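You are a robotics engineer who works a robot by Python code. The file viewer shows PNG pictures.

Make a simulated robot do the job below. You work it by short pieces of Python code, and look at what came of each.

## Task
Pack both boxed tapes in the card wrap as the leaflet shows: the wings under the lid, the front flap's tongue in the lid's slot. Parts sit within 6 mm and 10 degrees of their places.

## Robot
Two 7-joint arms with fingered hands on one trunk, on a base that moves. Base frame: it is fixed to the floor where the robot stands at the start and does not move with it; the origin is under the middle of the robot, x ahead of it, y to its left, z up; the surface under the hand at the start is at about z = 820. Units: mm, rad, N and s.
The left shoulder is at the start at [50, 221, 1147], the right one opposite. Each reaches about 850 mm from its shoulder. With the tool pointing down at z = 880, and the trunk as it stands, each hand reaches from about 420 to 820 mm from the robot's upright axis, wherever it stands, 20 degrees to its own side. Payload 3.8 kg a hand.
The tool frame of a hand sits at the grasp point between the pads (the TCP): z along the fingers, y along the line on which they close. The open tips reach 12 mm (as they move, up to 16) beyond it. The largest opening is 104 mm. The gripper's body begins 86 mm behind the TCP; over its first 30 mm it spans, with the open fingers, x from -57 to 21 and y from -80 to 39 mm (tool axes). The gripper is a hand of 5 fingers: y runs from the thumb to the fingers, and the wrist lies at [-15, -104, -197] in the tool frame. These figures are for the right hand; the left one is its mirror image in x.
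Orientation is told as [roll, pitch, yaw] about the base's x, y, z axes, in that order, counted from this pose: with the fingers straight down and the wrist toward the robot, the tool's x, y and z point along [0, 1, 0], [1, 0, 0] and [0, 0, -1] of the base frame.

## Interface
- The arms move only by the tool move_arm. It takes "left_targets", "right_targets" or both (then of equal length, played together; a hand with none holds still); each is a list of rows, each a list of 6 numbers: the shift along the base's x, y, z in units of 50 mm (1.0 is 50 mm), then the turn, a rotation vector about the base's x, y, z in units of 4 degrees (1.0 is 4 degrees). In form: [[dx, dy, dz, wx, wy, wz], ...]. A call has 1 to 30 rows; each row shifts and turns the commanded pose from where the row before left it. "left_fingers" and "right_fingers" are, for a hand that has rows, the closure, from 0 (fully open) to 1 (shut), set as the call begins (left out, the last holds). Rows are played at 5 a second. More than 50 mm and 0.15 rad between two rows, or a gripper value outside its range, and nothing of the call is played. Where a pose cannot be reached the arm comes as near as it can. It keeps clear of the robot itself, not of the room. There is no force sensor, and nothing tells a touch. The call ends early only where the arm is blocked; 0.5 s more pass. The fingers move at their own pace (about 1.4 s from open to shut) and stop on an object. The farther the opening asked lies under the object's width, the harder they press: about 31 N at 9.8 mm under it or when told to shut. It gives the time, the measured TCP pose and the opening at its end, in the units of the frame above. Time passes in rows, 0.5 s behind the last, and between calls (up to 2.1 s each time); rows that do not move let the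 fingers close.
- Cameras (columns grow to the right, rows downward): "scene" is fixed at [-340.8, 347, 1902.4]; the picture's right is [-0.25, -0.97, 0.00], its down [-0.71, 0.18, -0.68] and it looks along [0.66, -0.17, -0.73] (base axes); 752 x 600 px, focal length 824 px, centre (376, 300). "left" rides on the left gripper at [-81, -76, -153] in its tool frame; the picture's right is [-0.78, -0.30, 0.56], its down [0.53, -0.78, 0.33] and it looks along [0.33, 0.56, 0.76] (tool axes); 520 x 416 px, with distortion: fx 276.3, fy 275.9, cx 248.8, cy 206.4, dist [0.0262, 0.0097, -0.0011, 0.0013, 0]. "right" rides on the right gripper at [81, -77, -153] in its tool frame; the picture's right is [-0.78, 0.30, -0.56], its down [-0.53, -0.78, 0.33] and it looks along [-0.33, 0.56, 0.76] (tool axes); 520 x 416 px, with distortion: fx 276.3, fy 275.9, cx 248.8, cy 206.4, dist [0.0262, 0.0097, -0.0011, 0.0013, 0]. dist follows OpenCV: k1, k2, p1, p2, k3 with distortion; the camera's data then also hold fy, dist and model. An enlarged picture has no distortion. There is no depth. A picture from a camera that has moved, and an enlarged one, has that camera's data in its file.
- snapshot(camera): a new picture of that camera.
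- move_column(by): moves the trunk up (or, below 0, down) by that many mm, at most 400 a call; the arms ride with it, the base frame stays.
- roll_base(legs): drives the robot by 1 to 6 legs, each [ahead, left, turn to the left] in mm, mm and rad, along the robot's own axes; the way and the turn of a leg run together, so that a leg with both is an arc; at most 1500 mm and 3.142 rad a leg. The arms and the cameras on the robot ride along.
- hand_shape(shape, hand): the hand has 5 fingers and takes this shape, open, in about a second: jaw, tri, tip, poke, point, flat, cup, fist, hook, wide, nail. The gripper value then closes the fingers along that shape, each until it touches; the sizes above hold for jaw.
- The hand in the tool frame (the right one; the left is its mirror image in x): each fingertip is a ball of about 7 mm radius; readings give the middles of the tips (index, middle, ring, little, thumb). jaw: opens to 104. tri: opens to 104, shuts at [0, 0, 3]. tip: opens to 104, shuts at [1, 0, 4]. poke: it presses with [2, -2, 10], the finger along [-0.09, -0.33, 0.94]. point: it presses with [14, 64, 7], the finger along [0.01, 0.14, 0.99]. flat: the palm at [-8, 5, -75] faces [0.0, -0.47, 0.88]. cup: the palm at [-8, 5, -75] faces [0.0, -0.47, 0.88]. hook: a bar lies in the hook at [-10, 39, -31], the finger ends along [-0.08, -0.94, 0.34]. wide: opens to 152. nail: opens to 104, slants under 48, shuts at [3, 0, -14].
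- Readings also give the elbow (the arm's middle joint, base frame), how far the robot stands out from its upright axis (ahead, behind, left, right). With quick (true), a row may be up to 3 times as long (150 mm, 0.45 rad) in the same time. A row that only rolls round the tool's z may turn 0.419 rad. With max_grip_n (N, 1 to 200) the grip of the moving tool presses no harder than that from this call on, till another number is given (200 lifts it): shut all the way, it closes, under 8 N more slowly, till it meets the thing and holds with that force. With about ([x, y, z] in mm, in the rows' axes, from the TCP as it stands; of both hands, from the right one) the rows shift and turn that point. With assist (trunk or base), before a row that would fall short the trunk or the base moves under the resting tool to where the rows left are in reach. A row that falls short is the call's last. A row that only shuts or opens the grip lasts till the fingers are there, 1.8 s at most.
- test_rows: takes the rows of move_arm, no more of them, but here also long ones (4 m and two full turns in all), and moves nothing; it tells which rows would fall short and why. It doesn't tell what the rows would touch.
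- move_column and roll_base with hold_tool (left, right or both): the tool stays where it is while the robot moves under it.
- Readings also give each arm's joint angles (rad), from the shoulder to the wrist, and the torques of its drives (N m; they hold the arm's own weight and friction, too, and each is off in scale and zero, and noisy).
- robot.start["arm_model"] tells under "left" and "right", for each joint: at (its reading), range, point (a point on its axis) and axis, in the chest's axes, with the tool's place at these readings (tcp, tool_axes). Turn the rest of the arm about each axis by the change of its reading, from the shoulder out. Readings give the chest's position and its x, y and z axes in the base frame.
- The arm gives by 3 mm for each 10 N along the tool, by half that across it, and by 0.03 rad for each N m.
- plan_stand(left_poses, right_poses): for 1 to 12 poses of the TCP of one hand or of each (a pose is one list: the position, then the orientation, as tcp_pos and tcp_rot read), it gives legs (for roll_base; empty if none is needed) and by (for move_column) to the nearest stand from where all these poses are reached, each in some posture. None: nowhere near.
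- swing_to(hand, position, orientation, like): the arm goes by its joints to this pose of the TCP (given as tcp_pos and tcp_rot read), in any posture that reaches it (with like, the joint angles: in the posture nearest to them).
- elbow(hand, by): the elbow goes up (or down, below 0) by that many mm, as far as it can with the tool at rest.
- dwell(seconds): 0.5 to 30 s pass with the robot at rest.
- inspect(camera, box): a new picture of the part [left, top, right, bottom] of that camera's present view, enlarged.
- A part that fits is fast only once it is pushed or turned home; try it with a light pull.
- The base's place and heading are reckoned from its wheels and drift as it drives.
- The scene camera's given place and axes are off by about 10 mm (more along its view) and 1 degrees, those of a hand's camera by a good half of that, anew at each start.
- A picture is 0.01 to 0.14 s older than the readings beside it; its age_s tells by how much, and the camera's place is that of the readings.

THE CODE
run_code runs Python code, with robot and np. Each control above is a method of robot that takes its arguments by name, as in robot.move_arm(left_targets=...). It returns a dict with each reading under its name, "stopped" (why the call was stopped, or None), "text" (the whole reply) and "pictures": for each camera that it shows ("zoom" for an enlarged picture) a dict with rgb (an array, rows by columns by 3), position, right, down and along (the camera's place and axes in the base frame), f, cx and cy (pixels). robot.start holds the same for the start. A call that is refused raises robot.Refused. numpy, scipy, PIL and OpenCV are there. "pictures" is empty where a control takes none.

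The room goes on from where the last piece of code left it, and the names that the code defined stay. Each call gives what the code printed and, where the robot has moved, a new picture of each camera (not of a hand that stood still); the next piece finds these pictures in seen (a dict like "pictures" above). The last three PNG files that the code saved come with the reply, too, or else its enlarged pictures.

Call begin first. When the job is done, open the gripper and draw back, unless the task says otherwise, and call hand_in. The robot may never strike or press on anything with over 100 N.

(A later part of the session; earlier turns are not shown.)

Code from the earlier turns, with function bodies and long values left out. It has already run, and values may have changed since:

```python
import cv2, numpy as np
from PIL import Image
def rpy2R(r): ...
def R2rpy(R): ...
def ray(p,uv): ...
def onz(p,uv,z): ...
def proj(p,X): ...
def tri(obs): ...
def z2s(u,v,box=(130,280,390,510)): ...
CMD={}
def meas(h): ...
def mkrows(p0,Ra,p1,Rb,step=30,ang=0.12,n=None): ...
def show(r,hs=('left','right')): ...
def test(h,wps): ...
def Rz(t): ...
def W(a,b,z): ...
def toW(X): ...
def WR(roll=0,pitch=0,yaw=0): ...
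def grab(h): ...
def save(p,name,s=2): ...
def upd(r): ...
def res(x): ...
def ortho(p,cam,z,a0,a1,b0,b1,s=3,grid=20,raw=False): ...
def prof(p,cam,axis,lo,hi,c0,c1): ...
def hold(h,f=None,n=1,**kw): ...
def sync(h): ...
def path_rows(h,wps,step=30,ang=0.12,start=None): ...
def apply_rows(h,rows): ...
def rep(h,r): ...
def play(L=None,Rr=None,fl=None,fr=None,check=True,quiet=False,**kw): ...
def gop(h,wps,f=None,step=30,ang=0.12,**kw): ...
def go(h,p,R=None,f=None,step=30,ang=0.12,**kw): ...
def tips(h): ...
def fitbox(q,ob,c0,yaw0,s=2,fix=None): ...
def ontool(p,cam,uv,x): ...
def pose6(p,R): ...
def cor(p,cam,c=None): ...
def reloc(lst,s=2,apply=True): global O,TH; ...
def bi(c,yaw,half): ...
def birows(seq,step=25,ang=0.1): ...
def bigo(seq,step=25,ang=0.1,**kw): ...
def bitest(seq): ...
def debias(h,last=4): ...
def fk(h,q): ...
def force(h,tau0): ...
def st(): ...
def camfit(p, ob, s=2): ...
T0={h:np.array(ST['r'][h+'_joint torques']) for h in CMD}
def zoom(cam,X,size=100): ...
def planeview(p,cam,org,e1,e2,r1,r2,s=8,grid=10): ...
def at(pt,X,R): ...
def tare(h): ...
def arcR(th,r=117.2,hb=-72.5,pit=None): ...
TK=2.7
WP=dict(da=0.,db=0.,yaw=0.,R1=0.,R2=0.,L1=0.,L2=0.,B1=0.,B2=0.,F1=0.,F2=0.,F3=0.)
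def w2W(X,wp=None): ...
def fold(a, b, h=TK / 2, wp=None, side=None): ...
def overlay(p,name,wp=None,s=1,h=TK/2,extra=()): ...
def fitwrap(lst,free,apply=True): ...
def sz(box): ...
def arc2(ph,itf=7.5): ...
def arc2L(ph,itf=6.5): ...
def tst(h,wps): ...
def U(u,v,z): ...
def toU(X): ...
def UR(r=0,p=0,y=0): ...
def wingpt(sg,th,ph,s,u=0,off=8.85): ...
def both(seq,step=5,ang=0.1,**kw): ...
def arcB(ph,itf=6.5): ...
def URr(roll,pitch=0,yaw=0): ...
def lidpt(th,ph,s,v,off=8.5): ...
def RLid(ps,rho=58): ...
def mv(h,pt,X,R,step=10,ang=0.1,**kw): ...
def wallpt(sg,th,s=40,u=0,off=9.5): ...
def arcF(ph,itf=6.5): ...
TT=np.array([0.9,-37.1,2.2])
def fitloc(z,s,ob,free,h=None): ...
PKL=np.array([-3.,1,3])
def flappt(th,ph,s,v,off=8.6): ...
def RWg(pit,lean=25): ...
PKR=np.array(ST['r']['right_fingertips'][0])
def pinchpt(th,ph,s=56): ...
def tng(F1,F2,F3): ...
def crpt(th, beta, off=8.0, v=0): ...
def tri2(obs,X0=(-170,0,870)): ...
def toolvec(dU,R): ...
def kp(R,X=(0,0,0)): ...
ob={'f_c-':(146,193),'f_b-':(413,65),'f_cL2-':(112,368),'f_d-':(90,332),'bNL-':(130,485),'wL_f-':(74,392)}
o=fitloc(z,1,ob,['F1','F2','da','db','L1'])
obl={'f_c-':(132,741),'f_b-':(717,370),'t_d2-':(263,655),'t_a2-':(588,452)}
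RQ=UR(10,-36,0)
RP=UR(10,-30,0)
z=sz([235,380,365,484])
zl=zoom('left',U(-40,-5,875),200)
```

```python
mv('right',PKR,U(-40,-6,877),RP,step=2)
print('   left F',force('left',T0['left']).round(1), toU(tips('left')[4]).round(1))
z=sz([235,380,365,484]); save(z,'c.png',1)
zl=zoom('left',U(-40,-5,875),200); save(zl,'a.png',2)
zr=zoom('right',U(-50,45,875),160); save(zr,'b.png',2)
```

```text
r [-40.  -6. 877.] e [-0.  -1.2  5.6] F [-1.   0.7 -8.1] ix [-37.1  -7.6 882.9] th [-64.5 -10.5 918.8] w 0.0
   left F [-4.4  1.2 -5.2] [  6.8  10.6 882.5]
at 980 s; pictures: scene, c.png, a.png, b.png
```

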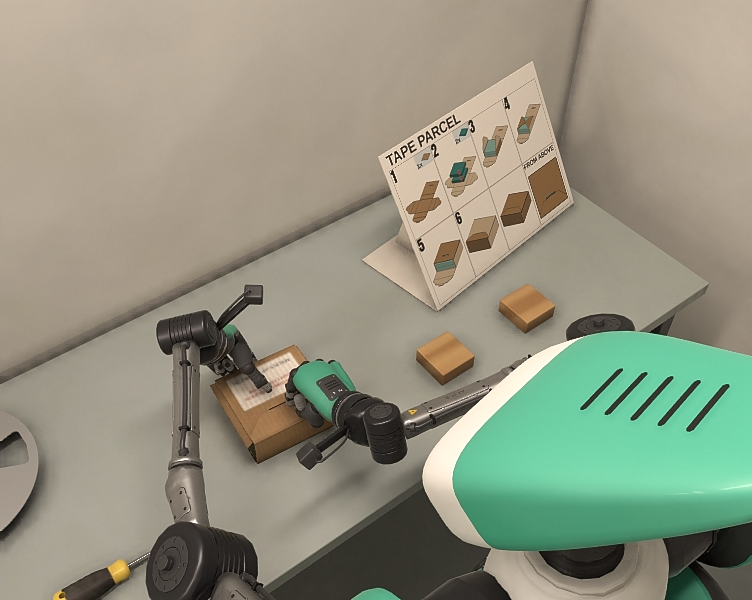

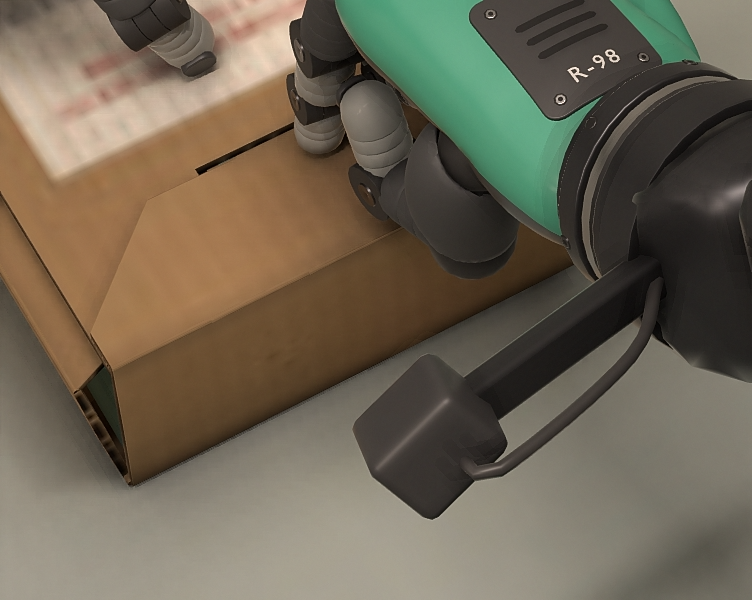

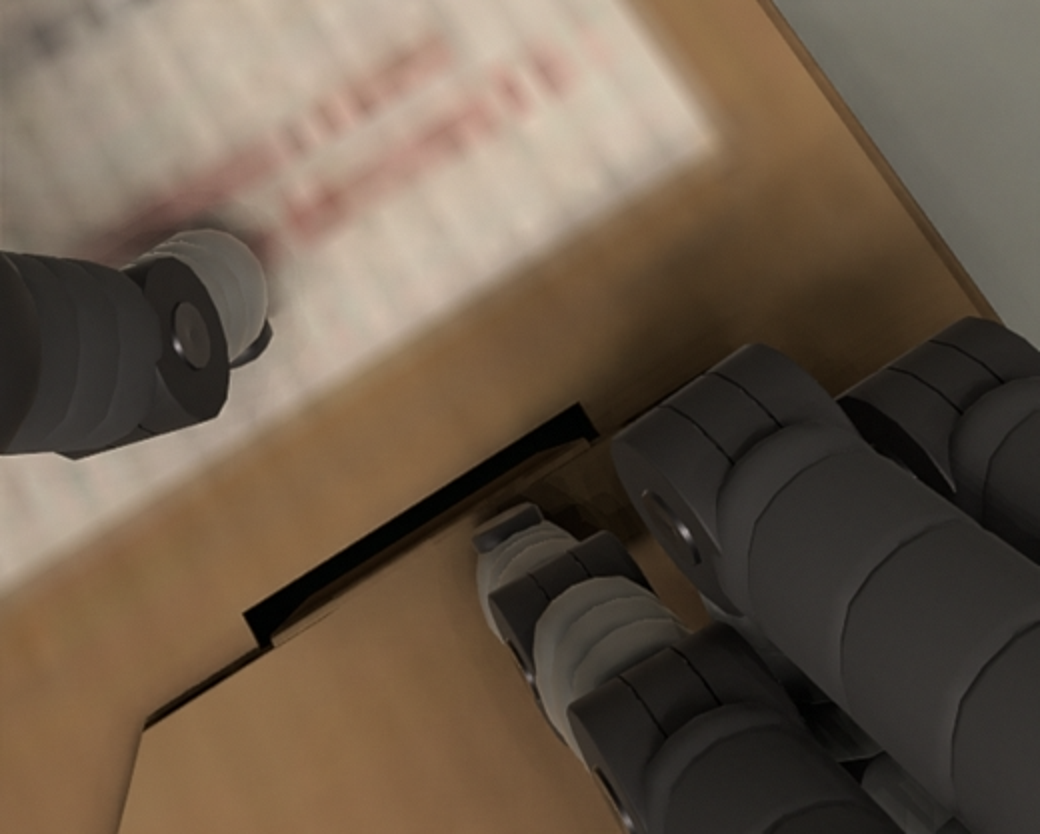

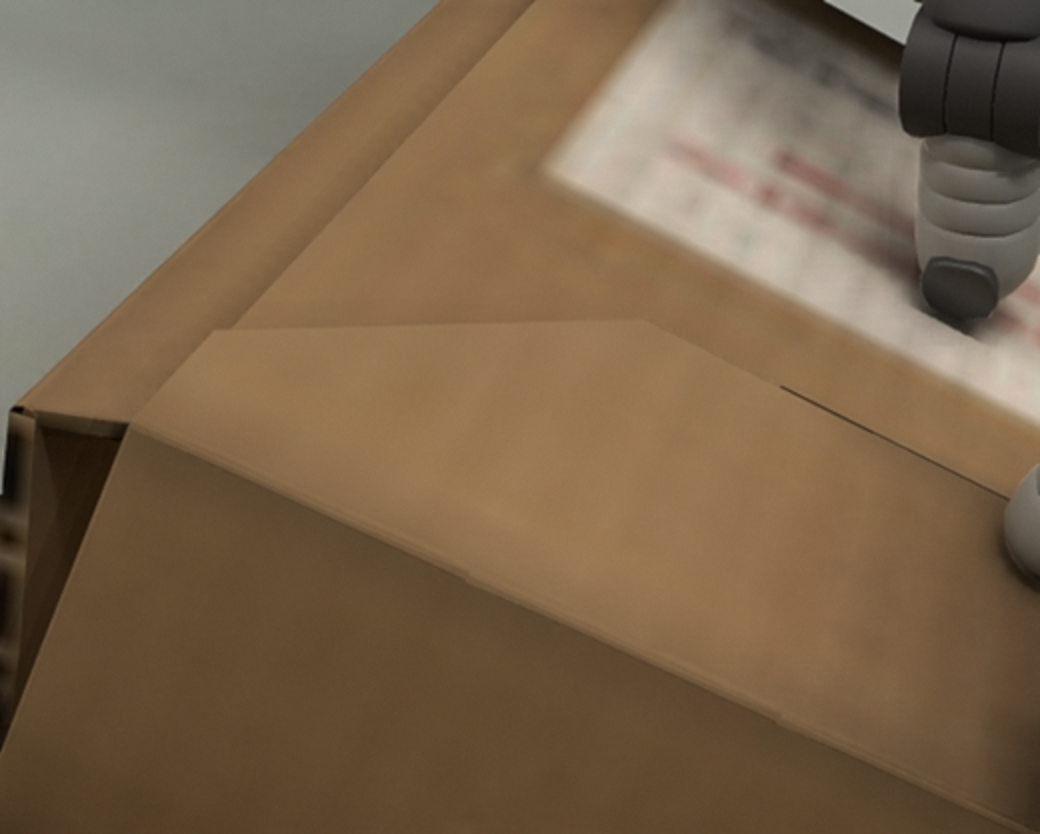

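```python
p0,R0c=CMD['left']; X0=np.array(toU(toW(p0+R0c@TT))); print(X0)
mv('left',TT,U(X0[0]+3,X0[1],888),R0c,step=3)
r=gop('left',[at(TT,U(X0[0]+10,X0[1],920),R0c),at(TT,U(10,100,950),UR(-25,5,-5)),at(TT,U(-20,180,960),UR(-30,-5,0))],step=20,ang=0.12,quiet=True)
mv('right',PKR,U(-40,-6,890),RP,step=4)
mv('right',PKR,U(-70,-60,930),RP,step=15)
z=sz([185,320,375,500]); save(z,'c.png',1)
pl=grab('left'); save(pl,'a.png',2); pr=grab('right'); save(pr,'b.png',2)
```

```text
[  7.91  13.2  879.5 ]
l [ 10.9  13.2 888. ] e [-0.2  0.4  1. ] F [ 0.2  0.7 -1.5] ix [ 79.6   0.  867.3] th [  9.8  12.1 888.2] w 56.7
r [-40.  -6. 890.] e [-1.1  0.6  0.2] F [ 2.3  2.2 -1.4] ix [-43.6  -4.7 890. ] th [-65.5  -8.8 926.6] w 0.0
r [-70. -60. 930.] e [-1.9 -2.8  1.7] F [ 1.3  0.6 -2.5] ix [-70.  -61.4 932. ] th [-95.9 -66.4 968. ] w 0.0
at 988 s; pictures: scene, right, left, c.png, a.png, b.png
```

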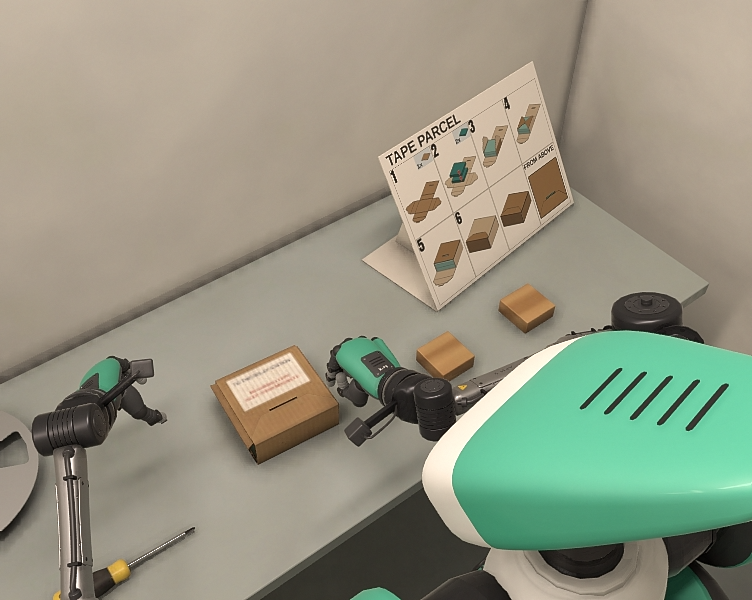

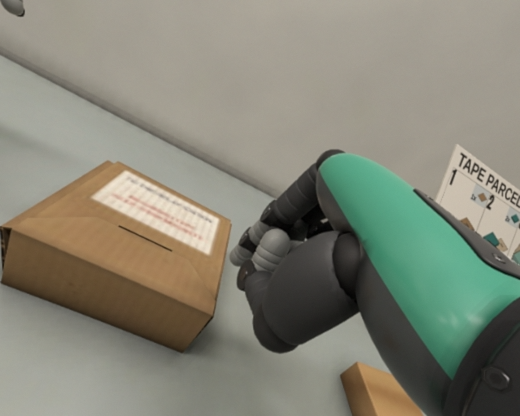

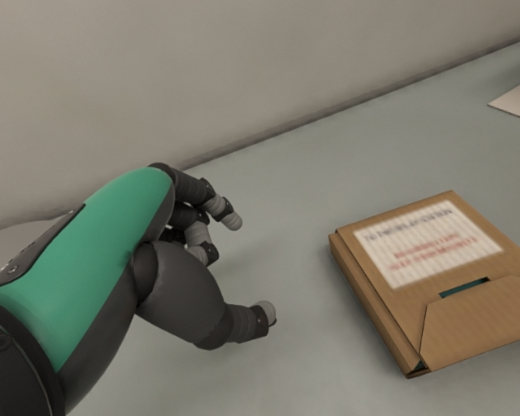

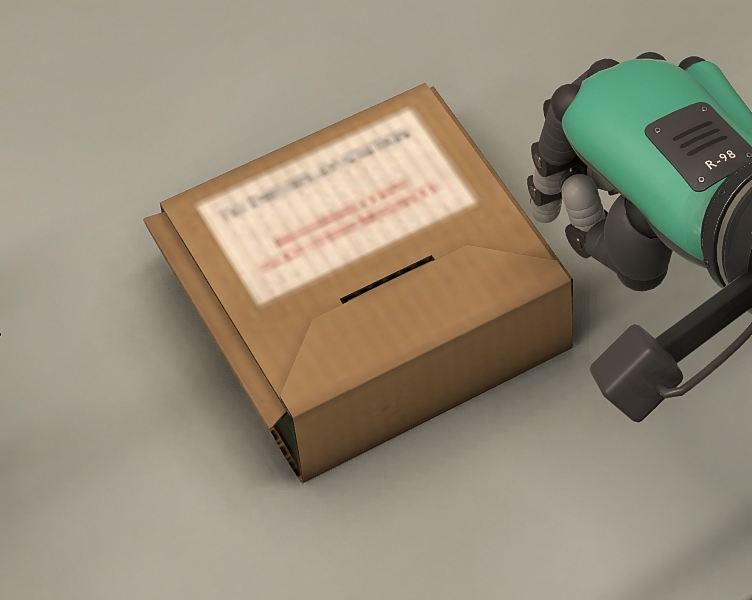

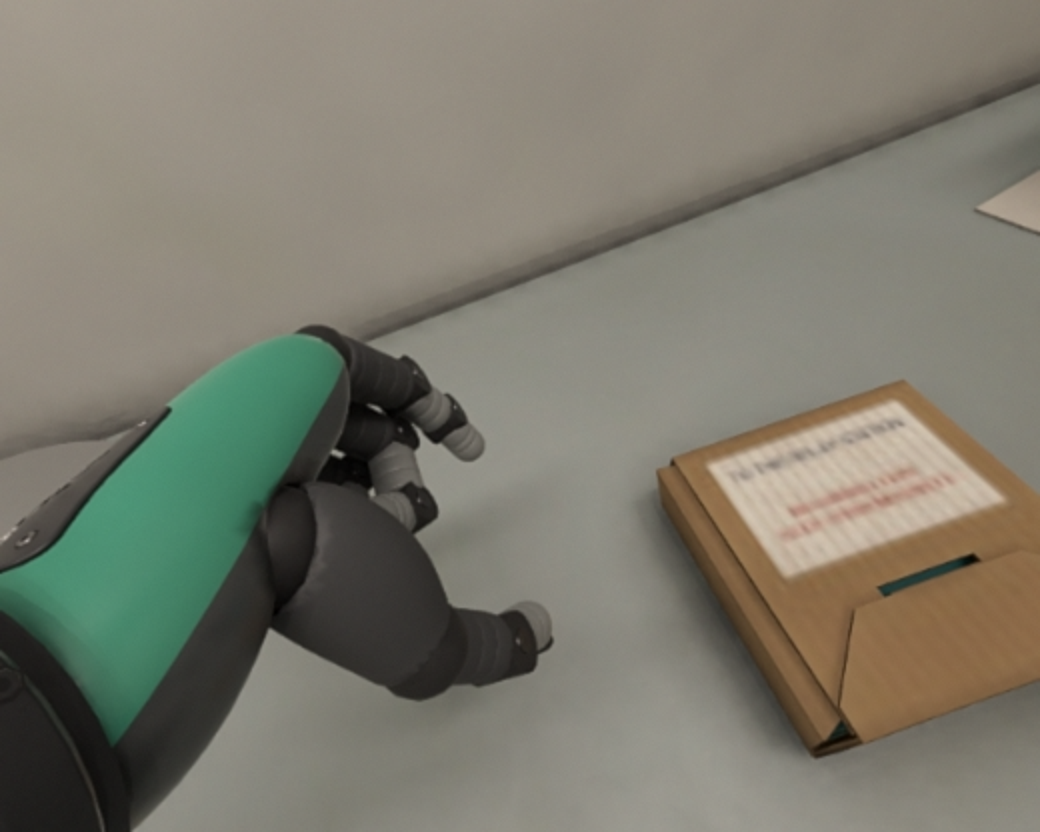

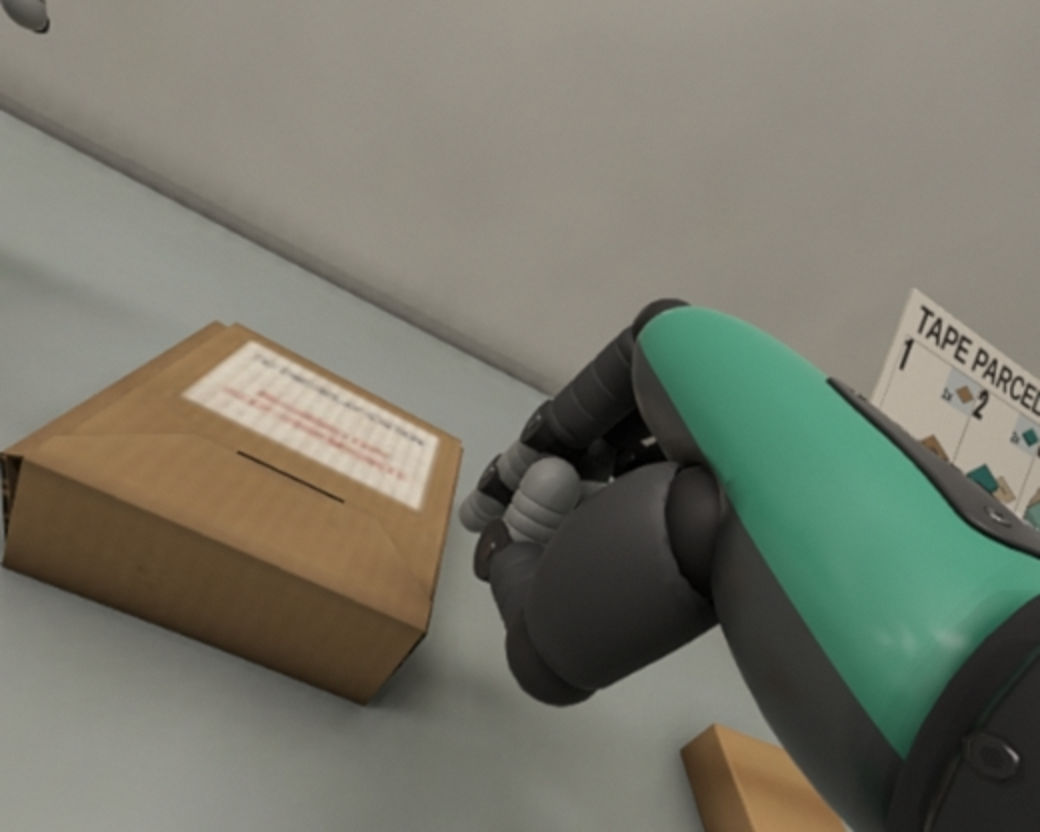

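```python
WP.update(F1=88,F2=92,B1=90,B2=90,R1=87)
obs={'l_cL-':(160,203),'l_cR-':(425,83),'wL_f-':(269,430),'wL_cF-':(144,219),'wR_cF-':(434,87),'bNL-':(304,482),'bNR-':(572,347),'f_cL2-':(293,416),'f_cR2-':(570,281),'f_c-':(313,318),'f_b-':(468,245)}
fitwrap([(z,1,obs)],['da','db','yaw','B1','L1','R1','F1','F2'])
upd(robot.hand_shape(shape='poke',hand='left'))
hold('left',1.0,1,max_grip_n=25)
RPL=UR(-35,-10,0); RPR=UR(35,-10,0)
both([(at(PKL,U(0,130,910),RPL),at(PKR,U(-20,-125,915),RPR))],step=20,ang=0.12,quiet=True)
both([(at(PKL,U(0,100,860),RPL),at(PKR,U(0,-95,860),RPR))],step=15,quiet=True)
tare('left'); tare('right')
for h in ['left','right']: print(h,toU(tips(h)[0]).round(1))
```

```text
{'da': -16.1, 'db': -19.2, 'yaw': -5.4, 'B1': 91.0, 'L1': 80.0, 'R1': 87.9, 'F1': 87.7, 'F2': 90.4} res mm [-0.2 -0.3  0.   0.4  0.7  0.7  0.1  0.5  0.3  0.7 -1.6 -0.6 -0.3 -0.7 -0.4 -0.1  0.7 -0.6  0.1  0.2  0.7 -0.3]
left [ -1.  100.8 860.3]
right [  1.9 -95.3 860.2]
at 993 s; pictures: scene, right, left
```

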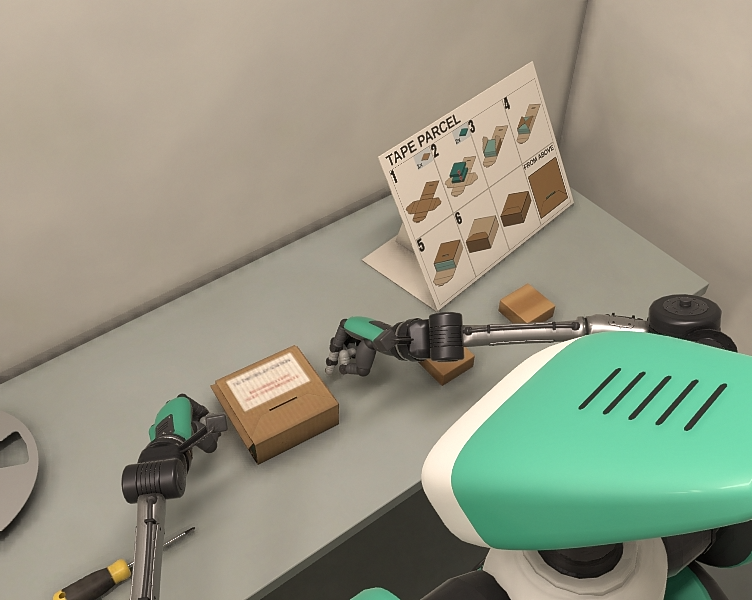

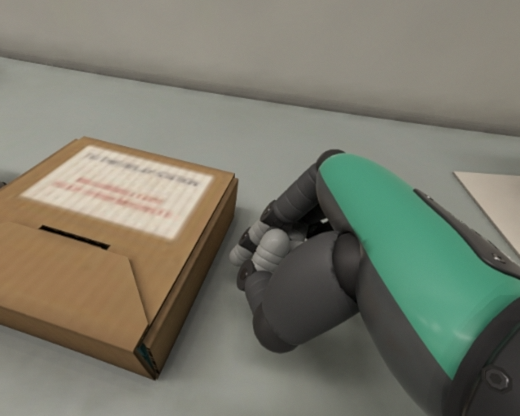

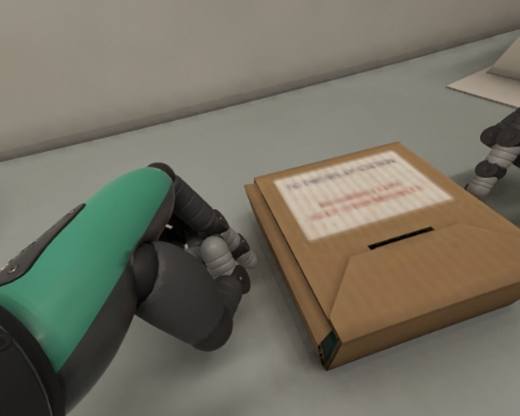

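```python
def sq(vl,vr,step=3):
    both([(at(PKL,U(0,vl,859.5),RPL),at(PKR,U(0,-vr,859.5),RPR))],step=step,quiet=True)
    print(vl,vr,[(toU(tips(h)[0]).round(1).tolist(),force(h,T0[h]).round(1).tolist()) for h in ['left','right']])
sq(88,82,5); sq(83,79.5); sq(79,78); sq(76.5,76.5)
z=sz([185,320,375,500]); save(z,'c.png',1)
pl=grab('left'); save(pl,'a.png',2); pr=grab('right'); save(pr,'b.png',2)
```

```text
88 82 [([-1.1, 89.2, 859.3], [1.8, -0.9, -0.4]), ([2.5, -80.8, 860.0], [2.3, 0.7, -0.4])]
83 79.5 [([-1.7, 85.2, 859.4], [2.0, -2.9, -1.7]), ([1.7, -79.5, 860.5], [0.9, 0.4, -0.2])]
79 78 [([-1.3, 80.6, 858.9], [0.3, -4.2, -1.3]), ([0.7, -77.8, 860.3], [3.3, 4.3, -1.9])]
76.5 76.5 [([-1.0, 78.9, 860.3], [4.1, -5.5, -0.7]), ([1.8, -78.3, 858.5], [2.3, 4.2, -1.7])]
at 997 s; pictures: scene, right, left, c.png, a.png, b.png
```

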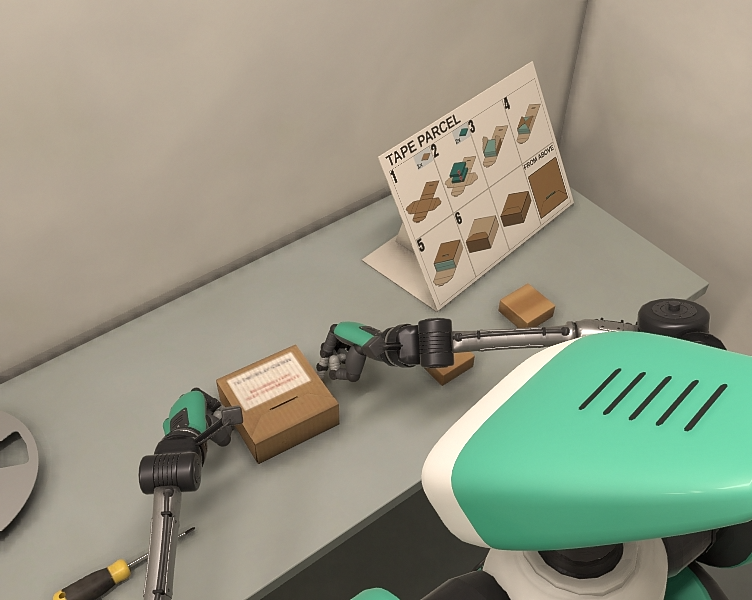

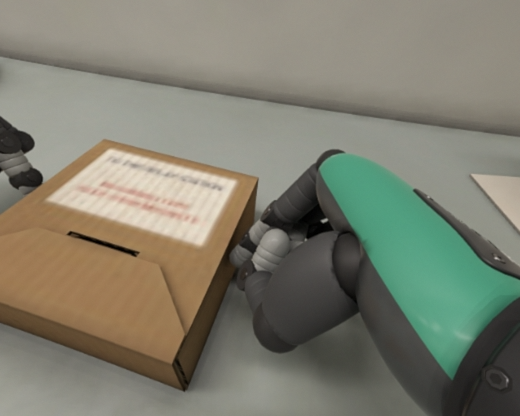

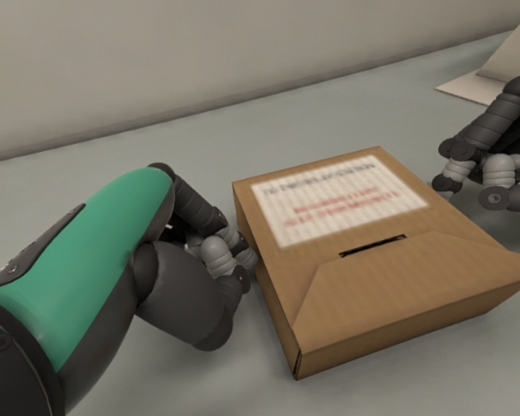

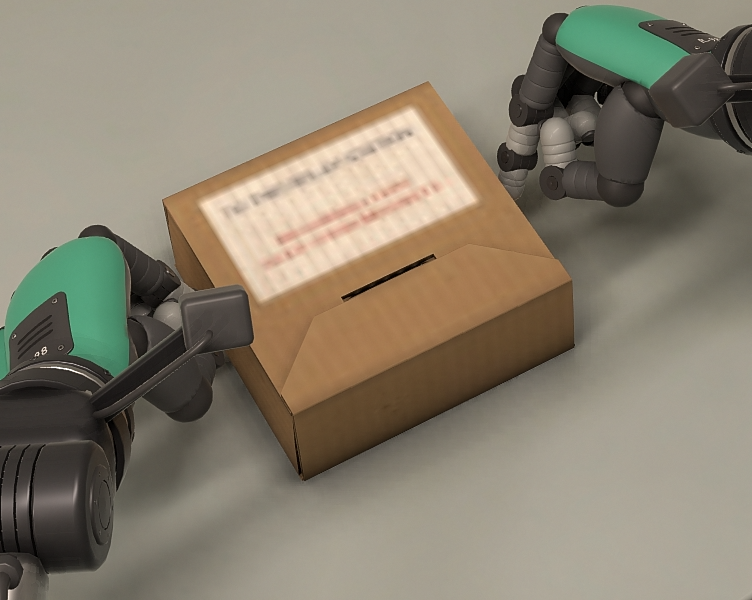

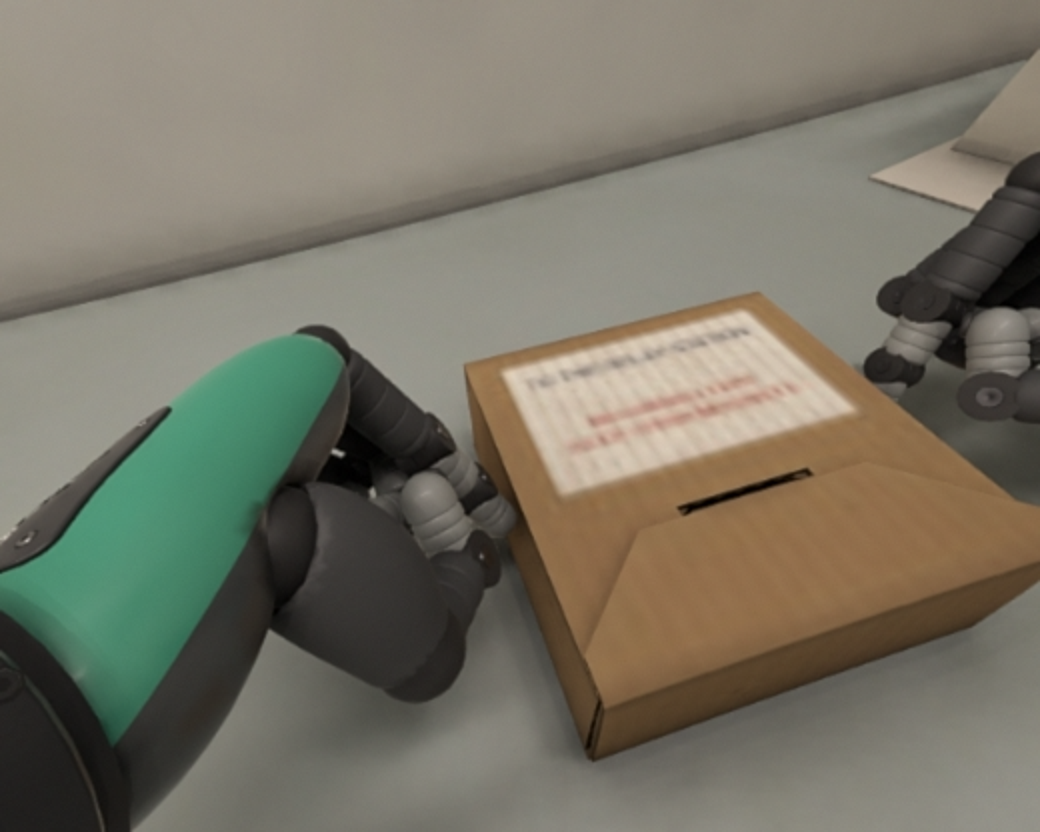

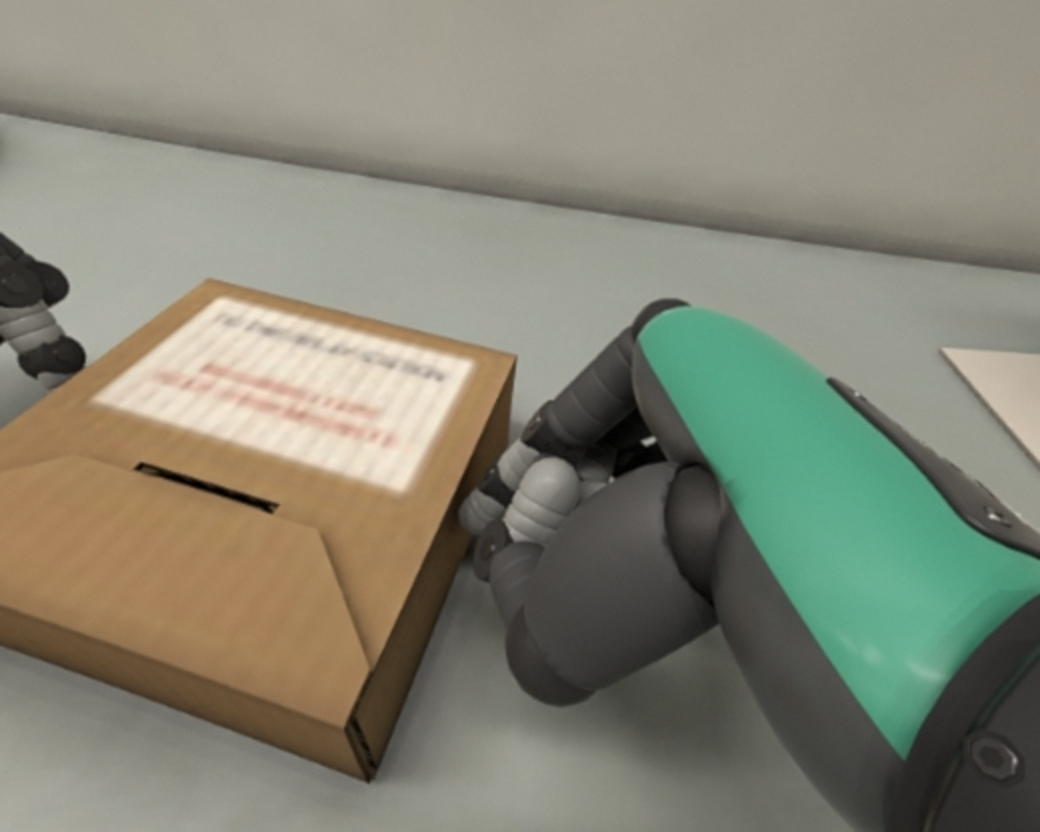

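```python
upd(robot.dwell(seconds=30)); upd(robot.dwell(seconds=30))
print([(toU(tips(h)[0]).round(1).tolist(),force(h,T0[h]).round(1).tolist()) for h in ['left','right']])
sq(84,84,2); sq(105,105,8)
z=sz([185,320,375,500]); save(z,'c.png',1)
pl=grab('left'); save(pl,'a.png',2); pr=grab('right'); save(pr,'b.png',2)
```

```text
[([2.0, 77.9, 861.5], [2.8, -4.1, -1.8]), ([-5.4, -78.4, 859.9], [3.0, 4.5, -1.1])]
84 84 [([-1.4, 84.8, 859.6], [2.4, -1.1, -0.3]), ([0.8, -84.8, 858.7], [-1.0, -0.2, 0.9])]
105 105 [([-2.3, 106.7, 860.3], [0.2, -0.4, -0.5]), ([2.1, -105.8, 859.4], [2.5, 1.0, -0.7])]
at 1059 s; pictures: scene, right, left, c.png, a.png, b.png
```

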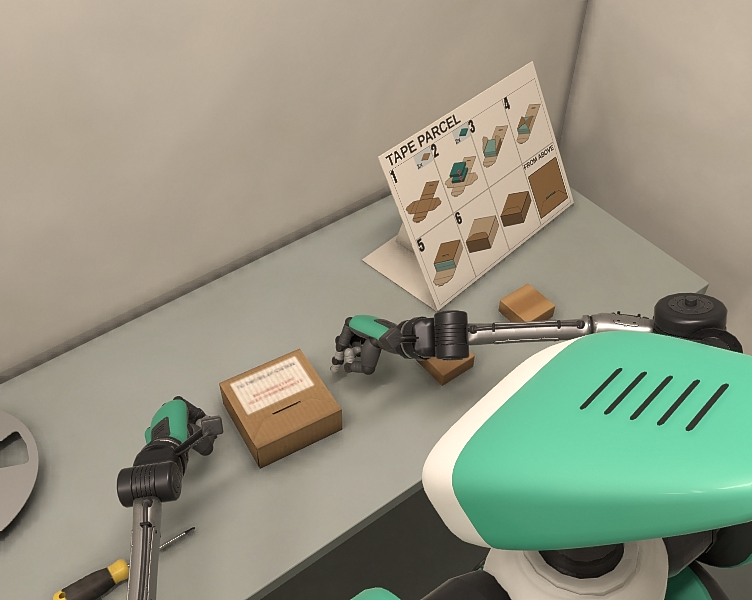

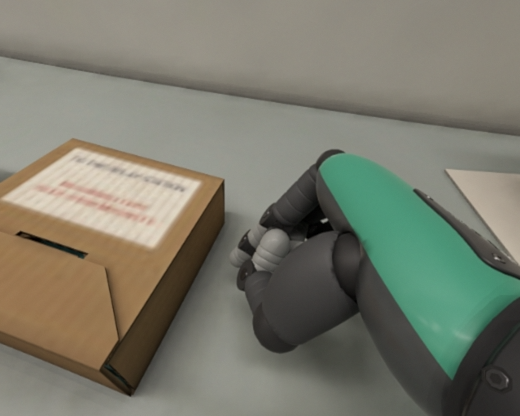

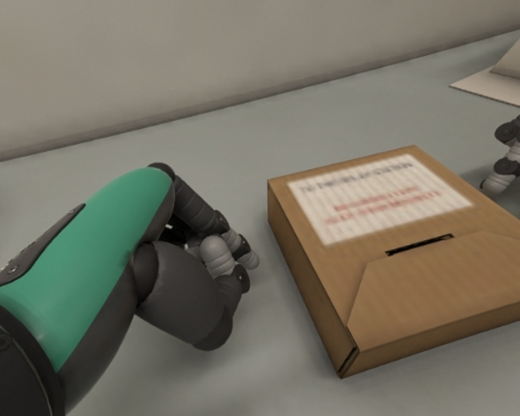

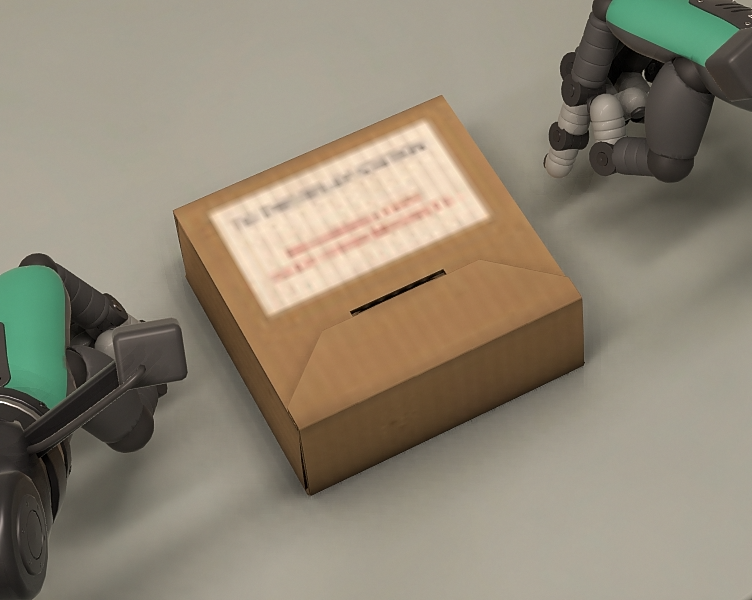

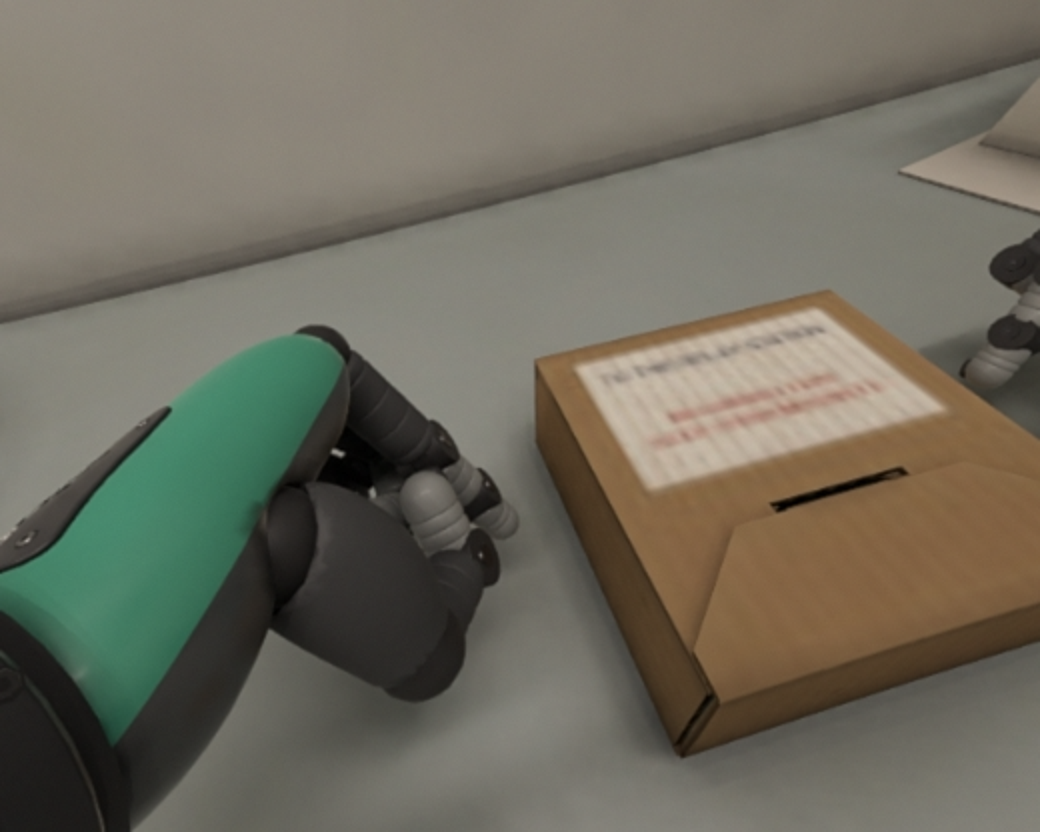

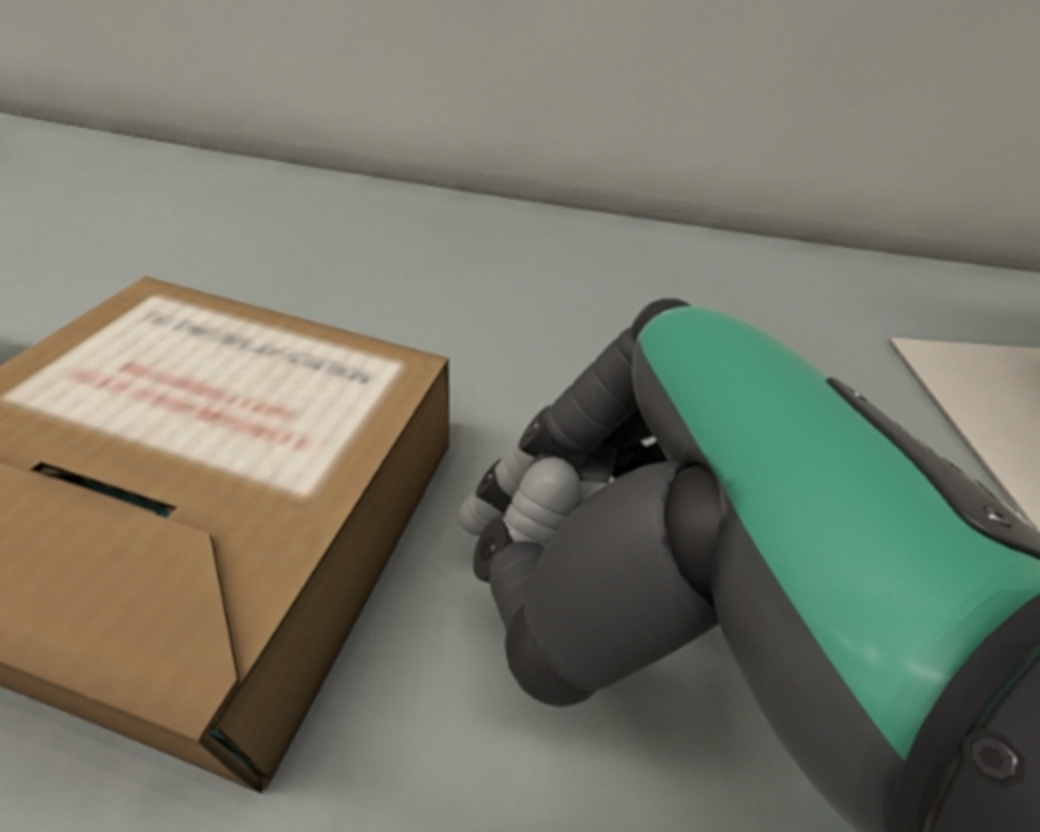

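```python
z_before=z
both([(at(PKL,U(-10,130,920),RPL),at(PKR,U(-10,-130,920),RPR))],step=15,quiet=True)
mv('left',PKL,U(40,120,930),UR(-20,5,0),step=15)
upd(robot.dwell(seconds=30))
z=sz([200,335,360,480]); save(z,'c.png',1)
zl=zoom('left',U(-30,0,875),150); save(zl,'a.png',2)
zf=sz([415,150,580,282]); save(zf,'b.png',1)
```

```text
l [ 40. 120. 930.] e [-0.6  1.8  0.6] F [ 7.1 -3.4  1.7] ix [ 37.7 122.5 932. ] th [ 39.1 133.5 974. ] w 0.2
at 1092 s; pictures: scene, right, left, c.png, a.png, b.png
```

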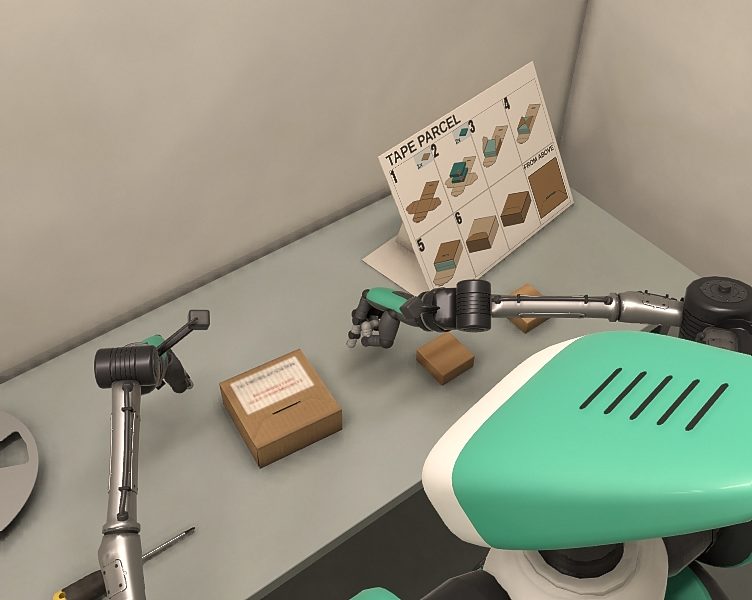

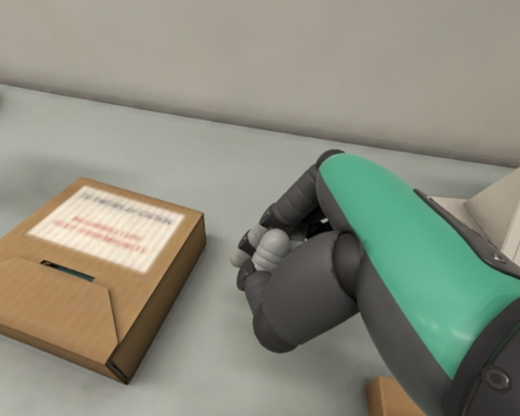

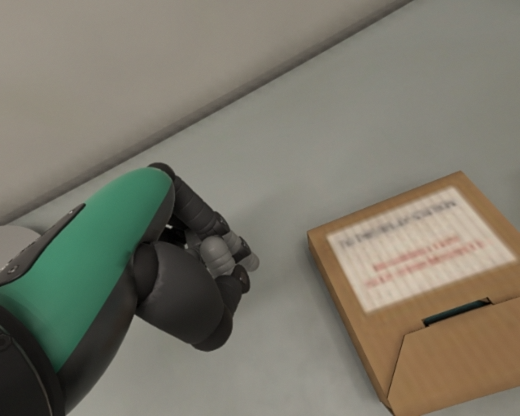

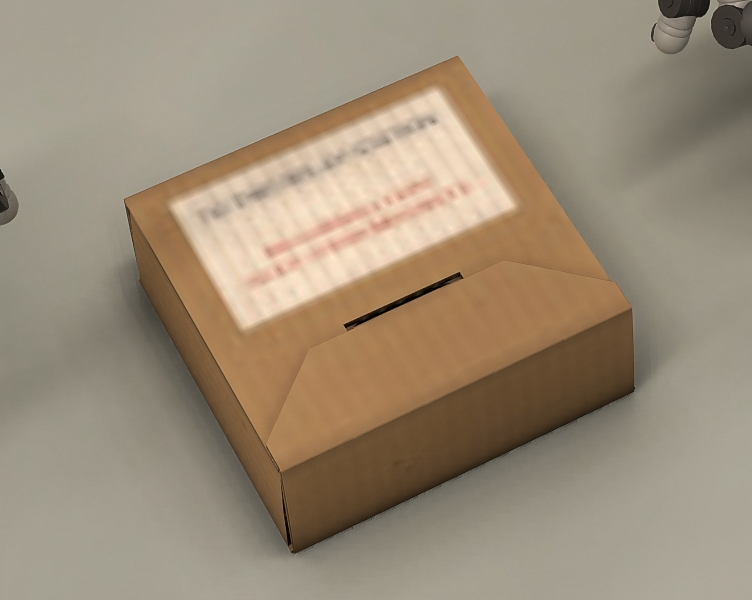

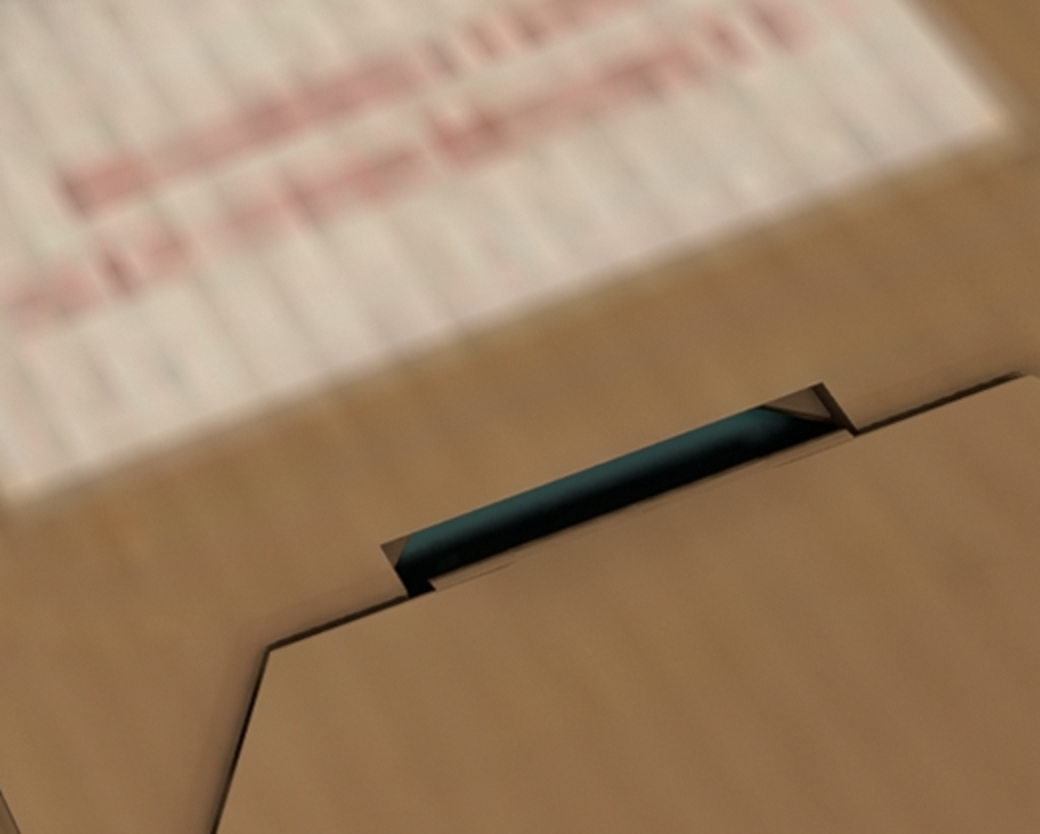

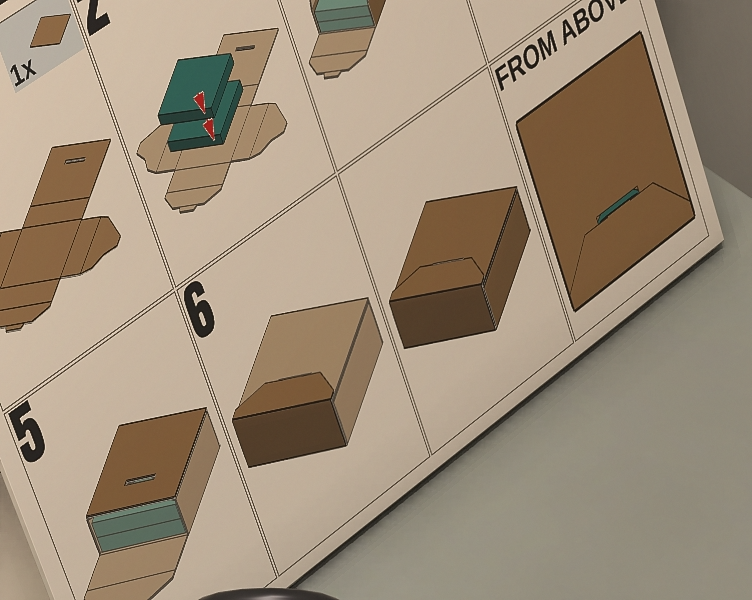

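```python
WP.update(F1=88,F2=92,B1=90,B2=90,R1=90,L1=90,R2=90,L2=90)
obs={'l_cL-':(124,200),'l_cR-':(458,56),'wL_f-':(279,470),'bNL-':(294,552),'bNR-':(634,389),'bFL-':(140,284),'f_cL2-':(283,474),'f_cR2-':(632,308),'f_c-':(308,349),'f_b-':(504,261)}
fitwrap([(z,1,obs)],['da','db','yaw','B1','L1','F1','F2'])
a=tri2([(zl,2,(271,651)),(z,1,(308,349))],(-30,40,878))
b=tri2([(zl,2,(381,545)),(z,1,(344,325))],(-25,24,874))
c=tri2([(zl,2,(822,383)),(z,1,(459,272))],(-25,-24,874))
pr=grab('right'); overlay(pr,'a.png',s=2,h=-TK/2)
s0=robot.start['pictures']['scene']['rgb']; s1=robot.snapshot(camera='scene')['pictures']['scene']['rgb']
Image.fromarray(np.hstack([s0,s1])).save('b.png')
print('wrap shift',np.hypot(WP['da'],WP['db']).round(1),'yaw',round(WP['yaw'],1))
```

```text
{'da': -25.2, 'db': -19.6, 'yaw': -6.8, 'B1': 91.5, 'L1': 93.3, 'F1': 86.7, 'F2': 90.6} res mm [-0.3 -0.1 -0.5  0.6  0.6  1.4 -1.5 -0.8 -0.9 -0.7  0.9  0.6 -0.8 -0.8  0.4 -0.   0.8  0.1  1.2 -0.3]
[-31.3  41.3 878.5] [ 0.4 -0.2 -0.5  0.3]
[-25.8  24.8 874.9] [ 0.6 -0.4 -0.7  0.5]
[-25.6 -22.9 875. ] [ 0.4 -0.4 -0.5  0.6]
wrap shift 31.9 yaw -6.8
at 1092 s; pictures: a.png, b.png
```

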